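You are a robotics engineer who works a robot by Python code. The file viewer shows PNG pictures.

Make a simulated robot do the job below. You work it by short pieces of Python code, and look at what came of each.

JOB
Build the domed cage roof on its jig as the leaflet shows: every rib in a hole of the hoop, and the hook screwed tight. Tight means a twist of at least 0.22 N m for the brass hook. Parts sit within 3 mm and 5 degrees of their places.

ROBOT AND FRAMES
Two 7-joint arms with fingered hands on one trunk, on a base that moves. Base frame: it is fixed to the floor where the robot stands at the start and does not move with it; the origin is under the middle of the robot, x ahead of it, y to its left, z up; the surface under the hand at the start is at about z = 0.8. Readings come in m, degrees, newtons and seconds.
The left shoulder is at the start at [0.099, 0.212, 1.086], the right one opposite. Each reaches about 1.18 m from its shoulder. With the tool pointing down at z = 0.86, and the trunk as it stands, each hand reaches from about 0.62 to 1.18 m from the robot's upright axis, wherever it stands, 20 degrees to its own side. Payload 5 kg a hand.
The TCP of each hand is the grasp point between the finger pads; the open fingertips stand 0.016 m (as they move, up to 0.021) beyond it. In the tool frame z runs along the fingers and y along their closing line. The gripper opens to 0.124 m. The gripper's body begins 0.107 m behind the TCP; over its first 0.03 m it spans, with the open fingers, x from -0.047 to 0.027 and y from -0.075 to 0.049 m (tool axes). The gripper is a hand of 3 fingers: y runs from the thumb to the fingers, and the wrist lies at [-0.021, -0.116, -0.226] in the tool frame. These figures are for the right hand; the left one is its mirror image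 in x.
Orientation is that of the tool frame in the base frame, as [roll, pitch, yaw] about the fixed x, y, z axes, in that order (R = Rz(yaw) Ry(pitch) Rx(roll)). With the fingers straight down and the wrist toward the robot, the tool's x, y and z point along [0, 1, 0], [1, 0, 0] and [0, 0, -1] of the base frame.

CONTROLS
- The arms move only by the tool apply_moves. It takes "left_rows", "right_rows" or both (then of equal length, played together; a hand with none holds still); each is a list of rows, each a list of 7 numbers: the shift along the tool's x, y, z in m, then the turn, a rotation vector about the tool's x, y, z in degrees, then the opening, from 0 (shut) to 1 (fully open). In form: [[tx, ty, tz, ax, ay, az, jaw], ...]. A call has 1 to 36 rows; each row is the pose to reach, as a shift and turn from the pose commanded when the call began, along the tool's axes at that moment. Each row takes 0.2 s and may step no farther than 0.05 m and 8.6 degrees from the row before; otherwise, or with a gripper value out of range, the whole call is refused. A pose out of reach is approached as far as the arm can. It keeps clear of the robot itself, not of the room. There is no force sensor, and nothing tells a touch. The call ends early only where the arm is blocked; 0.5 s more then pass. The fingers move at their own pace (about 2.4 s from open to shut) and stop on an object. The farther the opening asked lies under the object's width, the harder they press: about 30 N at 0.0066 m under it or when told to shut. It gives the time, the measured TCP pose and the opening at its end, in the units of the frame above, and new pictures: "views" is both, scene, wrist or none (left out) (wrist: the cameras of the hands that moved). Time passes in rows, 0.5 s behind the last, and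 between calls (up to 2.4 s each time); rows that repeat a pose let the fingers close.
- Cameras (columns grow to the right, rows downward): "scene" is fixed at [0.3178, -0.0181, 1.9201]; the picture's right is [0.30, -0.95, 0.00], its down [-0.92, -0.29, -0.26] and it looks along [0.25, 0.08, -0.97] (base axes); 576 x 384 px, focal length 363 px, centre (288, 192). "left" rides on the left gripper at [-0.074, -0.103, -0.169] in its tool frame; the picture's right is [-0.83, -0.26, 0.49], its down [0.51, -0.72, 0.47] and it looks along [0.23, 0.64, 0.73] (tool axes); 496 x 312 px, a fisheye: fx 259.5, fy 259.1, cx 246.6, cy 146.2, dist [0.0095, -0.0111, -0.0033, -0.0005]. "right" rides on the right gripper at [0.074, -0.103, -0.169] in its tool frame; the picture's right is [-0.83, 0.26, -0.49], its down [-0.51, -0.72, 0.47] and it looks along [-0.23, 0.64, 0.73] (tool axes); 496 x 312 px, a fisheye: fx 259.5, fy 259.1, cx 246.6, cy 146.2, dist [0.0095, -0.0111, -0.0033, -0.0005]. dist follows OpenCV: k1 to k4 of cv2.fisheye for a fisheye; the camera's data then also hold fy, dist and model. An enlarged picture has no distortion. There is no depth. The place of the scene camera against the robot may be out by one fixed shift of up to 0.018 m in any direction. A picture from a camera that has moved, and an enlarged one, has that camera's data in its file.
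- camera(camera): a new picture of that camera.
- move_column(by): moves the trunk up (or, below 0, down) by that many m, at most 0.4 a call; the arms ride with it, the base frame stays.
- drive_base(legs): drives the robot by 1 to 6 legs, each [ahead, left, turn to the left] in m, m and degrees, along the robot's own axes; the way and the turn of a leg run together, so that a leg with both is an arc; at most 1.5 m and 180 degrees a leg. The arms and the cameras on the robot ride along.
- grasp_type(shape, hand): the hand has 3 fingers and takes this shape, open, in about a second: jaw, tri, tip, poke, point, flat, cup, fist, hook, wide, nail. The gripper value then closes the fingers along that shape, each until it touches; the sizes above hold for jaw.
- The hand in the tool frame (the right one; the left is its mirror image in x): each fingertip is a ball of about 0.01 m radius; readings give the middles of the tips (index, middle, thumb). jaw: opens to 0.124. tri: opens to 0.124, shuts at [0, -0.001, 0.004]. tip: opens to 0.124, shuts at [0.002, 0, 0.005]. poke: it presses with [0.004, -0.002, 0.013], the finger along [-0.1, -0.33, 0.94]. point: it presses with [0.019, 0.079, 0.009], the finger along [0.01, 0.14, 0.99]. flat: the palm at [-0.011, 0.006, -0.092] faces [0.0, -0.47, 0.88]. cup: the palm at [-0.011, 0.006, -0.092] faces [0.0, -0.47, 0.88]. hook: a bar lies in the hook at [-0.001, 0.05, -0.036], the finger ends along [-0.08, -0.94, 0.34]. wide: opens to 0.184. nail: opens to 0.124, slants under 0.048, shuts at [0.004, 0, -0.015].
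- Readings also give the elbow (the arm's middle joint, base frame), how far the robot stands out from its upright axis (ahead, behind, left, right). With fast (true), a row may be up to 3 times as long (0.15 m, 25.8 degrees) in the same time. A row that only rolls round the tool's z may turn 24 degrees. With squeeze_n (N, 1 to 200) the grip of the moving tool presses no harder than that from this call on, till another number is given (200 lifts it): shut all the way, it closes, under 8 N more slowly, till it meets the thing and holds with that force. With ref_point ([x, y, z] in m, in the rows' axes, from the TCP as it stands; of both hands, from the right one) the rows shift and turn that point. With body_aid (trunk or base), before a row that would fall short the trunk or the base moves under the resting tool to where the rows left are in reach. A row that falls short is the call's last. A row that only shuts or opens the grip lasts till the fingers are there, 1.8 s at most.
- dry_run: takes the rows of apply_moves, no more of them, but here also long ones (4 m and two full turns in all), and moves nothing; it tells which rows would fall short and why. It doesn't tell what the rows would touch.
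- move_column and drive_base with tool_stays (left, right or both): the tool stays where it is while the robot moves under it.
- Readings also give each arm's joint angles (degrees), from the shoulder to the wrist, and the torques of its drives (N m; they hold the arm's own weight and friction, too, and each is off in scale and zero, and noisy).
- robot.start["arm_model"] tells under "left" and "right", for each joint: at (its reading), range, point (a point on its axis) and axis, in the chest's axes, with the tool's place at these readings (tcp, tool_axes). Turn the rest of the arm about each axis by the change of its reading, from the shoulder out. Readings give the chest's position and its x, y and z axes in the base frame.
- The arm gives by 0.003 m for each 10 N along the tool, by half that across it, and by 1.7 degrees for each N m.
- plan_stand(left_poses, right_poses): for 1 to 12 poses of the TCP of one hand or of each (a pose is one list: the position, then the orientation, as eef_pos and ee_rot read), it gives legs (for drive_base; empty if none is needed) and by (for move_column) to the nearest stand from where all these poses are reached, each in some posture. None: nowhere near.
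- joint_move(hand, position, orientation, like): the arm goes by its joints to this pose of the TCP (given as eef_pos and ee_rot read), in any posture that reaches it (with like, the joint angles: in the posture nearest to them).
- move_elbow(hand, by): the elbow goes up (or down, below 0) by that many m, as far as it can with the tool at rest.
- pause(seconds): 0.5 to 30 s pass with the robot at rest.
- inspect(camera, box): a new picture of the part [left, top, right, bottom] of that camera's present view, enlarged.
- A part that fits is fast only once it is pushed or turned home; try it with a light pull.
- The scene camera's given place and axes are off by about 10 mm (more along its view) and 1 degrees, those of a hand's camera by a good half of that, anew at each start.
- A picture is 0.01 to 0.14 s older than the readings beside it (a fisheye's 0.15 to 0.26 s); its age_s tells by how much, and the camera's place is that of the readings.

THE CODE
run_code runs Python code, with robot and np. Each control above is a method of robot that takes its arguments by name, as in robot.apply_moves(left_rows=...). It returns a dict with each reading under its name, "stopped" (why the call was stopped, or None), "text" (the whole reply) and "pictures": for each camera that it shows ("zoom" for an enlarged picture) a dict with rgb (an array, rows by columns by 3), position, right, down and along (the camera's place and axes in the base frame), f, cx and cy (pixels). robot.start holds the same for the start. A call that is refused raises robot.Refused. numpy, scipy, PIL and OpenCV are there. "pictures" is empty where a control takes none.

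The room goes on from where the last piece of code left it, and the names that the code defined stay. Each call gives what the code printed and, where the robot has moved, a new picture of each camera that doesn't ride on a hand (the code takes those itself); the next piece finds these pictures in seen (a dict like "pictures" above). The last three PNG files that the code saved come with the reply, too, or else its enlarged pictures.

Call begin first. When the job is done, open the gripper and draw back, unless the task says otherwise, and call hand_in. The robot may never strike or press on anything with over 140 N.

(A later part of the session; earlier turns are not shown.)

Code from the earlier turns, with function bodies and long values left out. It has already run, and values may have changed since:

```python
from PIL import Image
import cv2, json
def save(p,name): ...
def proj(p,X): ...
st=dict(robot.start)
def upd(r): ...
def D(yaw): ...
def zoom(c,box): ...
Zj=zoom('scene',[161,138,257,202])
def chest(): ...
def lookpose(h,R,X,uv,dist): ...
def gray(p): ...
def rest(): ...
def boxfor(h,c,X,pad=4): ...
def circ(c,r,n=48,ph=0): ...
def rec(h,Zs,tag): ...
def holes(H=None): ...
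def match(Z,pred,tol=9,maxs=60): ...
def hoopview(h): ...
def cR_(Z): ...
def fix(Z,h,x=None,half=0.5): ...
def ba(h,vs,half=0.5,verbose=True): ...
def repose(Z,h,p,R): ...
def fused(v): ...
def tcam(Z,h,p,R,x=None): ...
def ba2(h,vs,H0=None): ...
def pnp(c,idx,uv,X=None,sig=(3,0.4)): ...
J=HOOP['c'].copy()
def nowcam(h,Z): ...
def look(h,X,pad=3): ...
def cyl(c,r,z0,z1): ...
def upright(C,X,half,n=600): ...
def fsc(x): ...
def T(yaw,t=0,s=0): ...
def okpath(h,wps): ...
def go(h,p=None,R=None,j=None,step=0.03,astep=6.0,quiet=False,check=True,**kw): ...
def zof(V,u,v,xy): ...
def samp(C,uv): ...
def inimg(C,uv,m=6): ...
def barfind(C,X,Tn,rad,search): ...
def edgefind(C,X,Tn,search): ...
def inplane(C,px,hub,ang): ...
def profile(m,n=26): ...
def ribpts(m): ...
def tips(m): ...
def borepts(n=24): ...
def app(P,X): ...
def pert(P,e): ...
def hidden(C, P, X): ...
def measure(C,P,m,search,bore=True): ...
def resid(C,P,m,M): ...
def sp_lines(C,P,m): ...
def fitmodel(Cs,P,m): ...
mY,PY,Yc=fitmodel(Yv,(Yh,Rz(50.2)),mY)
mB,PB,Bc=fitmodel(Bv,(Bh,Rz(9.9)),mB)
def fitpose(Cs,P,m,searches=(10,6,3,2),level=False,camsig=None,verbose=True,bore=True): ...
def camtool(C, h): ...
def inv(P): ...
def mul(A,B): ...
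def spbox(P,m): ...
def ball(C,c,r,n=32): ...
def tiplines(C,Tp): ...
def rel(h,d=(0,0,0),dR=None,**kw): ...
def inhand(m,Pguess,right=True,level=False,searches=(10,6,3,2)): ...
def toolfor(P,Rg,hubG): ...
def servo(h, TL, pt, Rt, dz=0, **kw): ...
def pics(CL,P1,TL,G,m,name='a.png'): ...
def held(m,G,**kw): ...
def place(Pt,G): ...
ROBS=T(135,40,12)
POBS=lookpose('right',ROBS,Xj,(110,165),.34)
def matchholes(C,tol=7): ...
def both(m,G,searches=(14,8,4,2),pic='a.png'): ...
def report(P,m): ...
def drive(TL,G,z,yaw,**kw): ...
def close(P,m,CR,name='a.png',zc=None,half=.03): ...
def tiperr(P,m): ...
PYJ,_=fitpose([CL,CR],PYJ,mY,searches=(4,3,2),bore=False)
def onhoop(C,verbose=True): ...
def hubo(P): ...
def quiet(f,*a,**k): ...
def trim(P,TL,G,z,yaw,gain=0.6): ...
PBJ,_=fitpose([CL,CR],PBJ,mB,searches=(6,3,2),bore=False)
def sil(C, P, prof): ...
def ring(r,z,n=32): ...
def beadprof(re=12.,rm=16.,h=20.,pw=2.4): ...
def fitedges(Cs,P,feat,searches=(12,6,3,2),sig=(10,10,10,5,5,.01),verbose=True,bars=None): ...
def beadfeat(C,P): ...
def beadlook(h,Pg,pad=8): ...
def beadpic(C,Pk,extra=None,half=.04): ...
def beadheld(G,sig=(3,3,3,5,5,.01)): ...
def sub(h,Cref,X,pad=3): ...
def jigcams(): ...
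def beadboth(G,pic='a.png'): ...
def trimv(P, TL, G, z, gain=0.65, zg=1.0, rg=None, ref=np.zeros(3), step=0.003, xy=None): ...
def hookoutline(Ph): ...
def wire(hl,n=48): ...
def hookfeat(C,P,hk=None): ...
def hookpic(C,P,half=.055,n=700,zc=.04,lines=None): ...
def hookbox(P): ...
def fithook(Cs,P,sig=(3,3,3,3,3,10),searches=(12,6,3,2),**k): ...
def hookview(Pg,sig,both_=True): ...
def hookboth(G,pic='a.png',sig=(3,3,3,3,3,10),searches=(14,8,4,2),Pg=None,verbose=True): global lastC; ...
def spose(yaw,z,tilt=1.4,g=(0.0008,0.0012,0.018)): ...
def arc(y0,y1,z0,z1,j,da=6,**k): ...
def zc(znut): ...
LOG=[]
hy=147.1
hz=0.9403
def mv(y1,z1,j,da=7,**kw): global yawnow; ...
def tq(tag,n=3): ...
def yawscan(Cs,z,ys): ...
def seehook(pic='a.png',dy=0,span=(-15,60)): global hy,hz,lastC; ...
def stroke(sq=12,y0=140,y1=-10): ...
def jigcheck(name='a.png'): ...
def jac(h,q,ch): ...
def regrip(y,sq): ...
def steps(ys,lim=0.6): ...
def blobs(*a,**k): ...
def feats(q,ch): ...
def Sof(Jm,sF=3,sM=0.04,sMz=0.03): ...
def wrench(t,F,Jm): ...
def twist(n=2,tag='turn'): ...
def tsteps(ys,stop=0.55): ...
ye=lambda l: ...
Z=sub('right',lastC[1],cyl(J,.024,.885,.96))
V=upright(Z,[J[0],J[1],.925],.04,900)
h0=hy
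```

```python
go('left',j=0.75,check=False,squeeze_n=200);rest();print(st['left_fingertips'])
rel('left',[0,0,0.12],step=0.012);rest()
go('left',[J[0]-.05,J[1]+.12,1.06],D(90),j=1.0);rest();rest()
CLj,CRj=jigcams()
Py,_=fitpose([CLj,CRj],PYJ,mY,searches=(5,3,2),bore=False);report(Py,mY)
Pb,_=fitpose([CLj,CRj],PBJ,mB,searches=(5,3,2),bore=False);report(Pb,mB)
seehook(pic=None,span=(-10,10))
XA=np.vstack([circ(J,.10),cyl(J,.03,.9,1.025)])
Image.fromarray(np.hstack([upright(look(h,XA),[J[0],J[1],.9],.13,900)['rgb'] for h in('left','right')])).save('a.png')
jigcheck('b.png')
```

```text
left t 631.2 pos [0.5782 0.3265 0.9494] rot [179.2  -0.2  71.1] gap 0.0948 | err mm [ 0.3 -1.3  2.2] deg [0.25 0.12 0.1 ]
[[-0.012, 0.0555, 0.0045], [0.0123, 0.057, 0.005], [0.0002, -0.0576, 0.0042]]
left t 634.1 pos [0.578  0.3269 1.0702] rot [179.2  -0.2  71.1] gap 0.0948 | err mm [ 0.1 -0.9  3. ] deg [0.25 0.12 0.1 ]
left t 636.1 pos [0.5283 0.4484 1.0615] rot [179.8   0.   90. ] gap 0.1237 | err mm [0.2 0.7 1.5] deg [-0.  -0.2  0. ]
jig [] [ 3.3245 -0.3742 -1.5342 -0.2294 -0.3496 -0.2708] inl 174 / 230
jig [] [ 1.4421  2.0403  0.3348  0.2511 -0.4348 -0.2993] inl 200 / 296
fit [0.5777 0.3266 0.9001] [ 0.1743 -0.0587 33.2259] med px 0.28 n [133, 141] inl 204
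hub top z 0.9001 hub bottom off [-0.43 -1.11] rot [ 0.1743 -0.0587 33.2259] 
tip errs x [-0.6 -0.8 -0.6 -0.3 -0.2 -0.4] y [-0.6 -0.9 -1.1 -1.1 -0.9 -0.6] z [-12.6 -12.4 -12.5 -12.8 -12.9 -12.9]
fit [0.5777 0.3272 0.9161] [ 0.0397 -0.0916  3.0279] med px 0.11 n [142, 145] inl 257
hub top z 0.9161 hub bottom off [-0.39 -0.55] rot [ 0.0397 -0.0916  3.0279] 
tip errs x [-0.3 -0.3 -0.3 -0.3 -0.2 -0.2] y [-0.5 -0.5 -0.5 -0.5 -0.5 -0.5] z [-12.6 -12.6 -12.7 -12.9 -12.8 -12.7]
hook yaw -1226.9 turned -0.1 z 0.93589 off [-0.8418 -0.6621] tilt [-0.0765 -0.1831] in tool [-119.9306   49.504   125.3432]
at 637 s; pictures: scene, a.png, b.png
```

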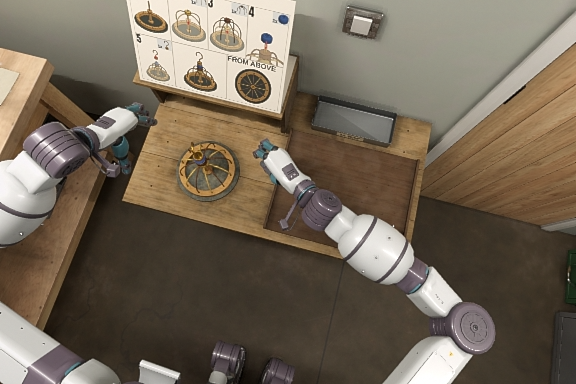

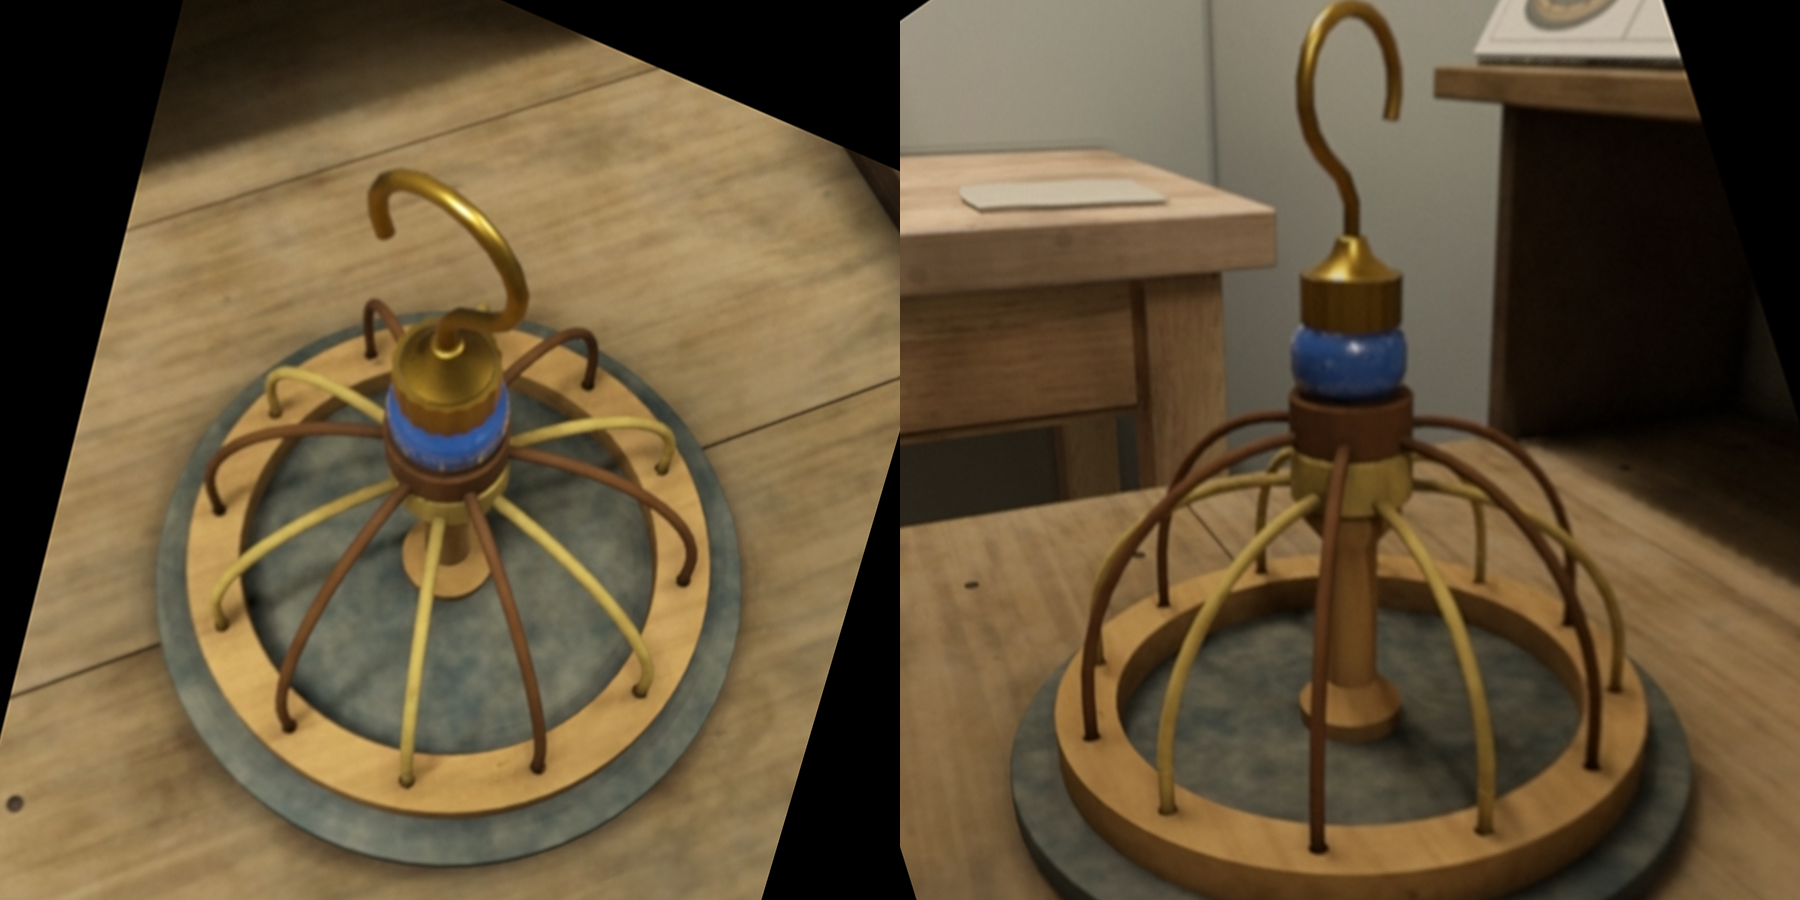

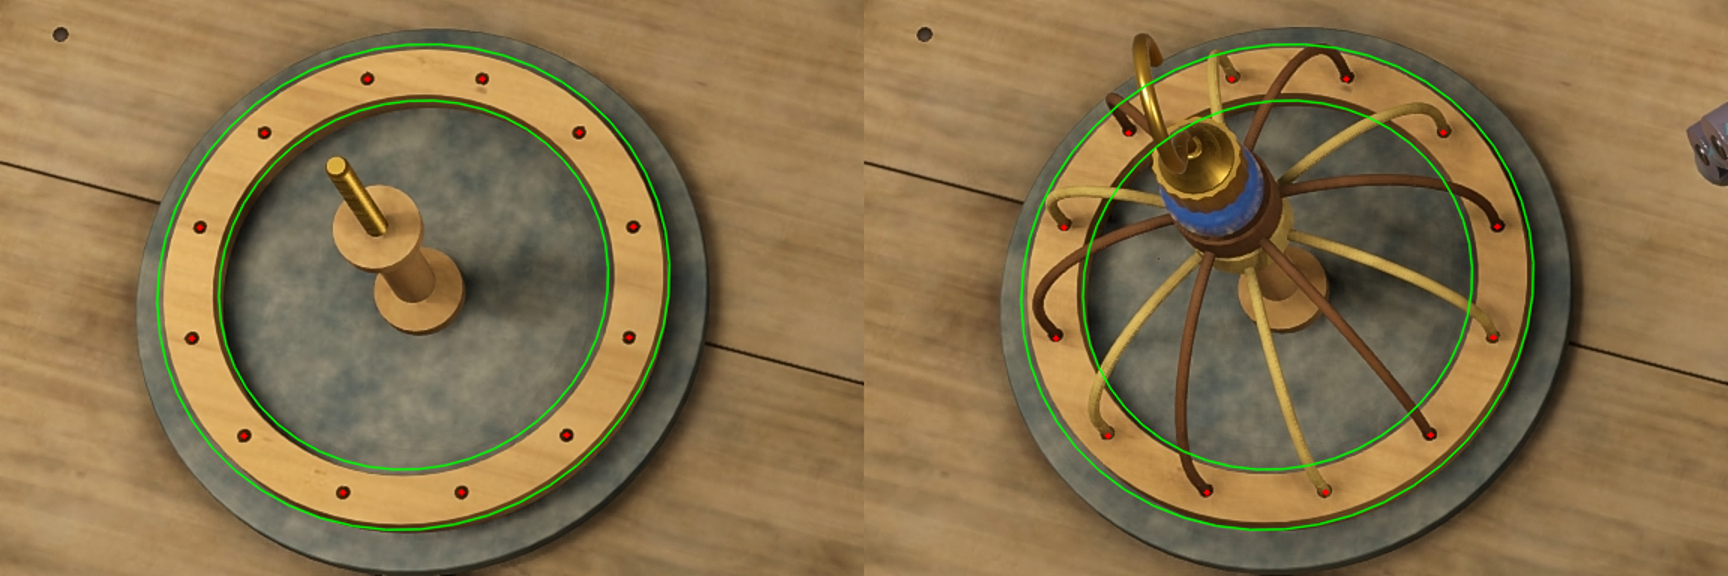

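```python
go('right',POBS+[-0.04,-0.04,0.08],ROBS);go('right',[0.53,-0.15,1.07],T(105,25));go('right',j=1.0,check=False)
go('left',[0.48,0.50,1.10],D(90));rest();upd(robot.pause(seconds=2))
Z=zoom('scene',[161,132,257,202]);save(Z,'a.png')
Z=zoom('scene',[161,138,257,202])
m=np.zeros((384,576),np.uint8);cv2.fillPoly(m,[proj(fix(Z,'scene'),circ(J-[0,0,.014],.112)).astype(np.int32)],1);cv2.fillPoly(m,[proj(fix(Z,'scene'),circ(J,.094)).astype(np.int32)],0);m[:150,:280]=0
w=np.eye(2,3,dtype=np.float32);cc,w=cv2.findTransformECC(gray(Zj).astype(np.float32),gray(Z).astype(np.float32),w,cv2.MOTION_TRANSLATION,(3,100,1e-6),m,3);print('jig shift mm ~',w[:,2]*0.53)
```

```text
right t 638.4 pos [0.5901 0.1077 1.0177] rot [139.5  -9.1 142.6] gap 0.0126 | err mm [ 0.9 -3.4 -0.1] deg [-0.14  0.02 -0.16]
right t 641.0 pos [ 0.5279 -0.1498  1.0685] rot [155.1   0.1 104.8] gap 0.0126 | err mm [-2.1  0.2 -1.5] deg [-0.12  0.07 -0.2 ]
right t 646.1 pos [ 0.5267 -0.1508  1.0689] rot [155.2   0.1 104.8] gap 0.1176 | err mm [-3.3 -0.8 -1.1] deg [-0.15  0.17 -0.2 ]
left t 647.5 pos [0.481  0.5017 1.1014] rot [179.8  -0.1  89.9] gap 0.1236 | err mm [1.  1.7 1.4] deg [ 0.1 -0.2 -0.1]
jig shift mm ~ [-0.3302 -0.7303]
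at 651 s; pictures: scene, a.png
```

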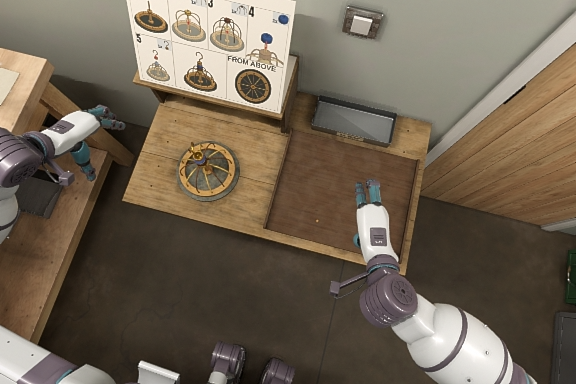

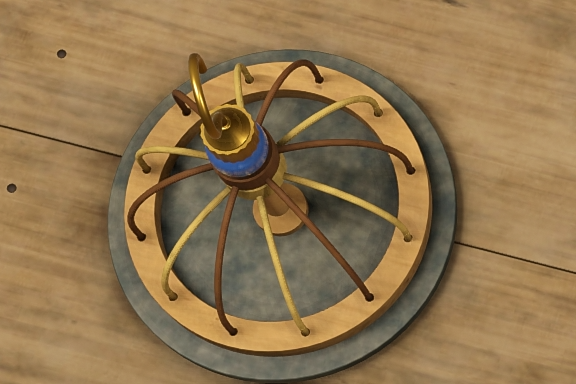

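Request:
hand_in()

```text
Handed in.
```

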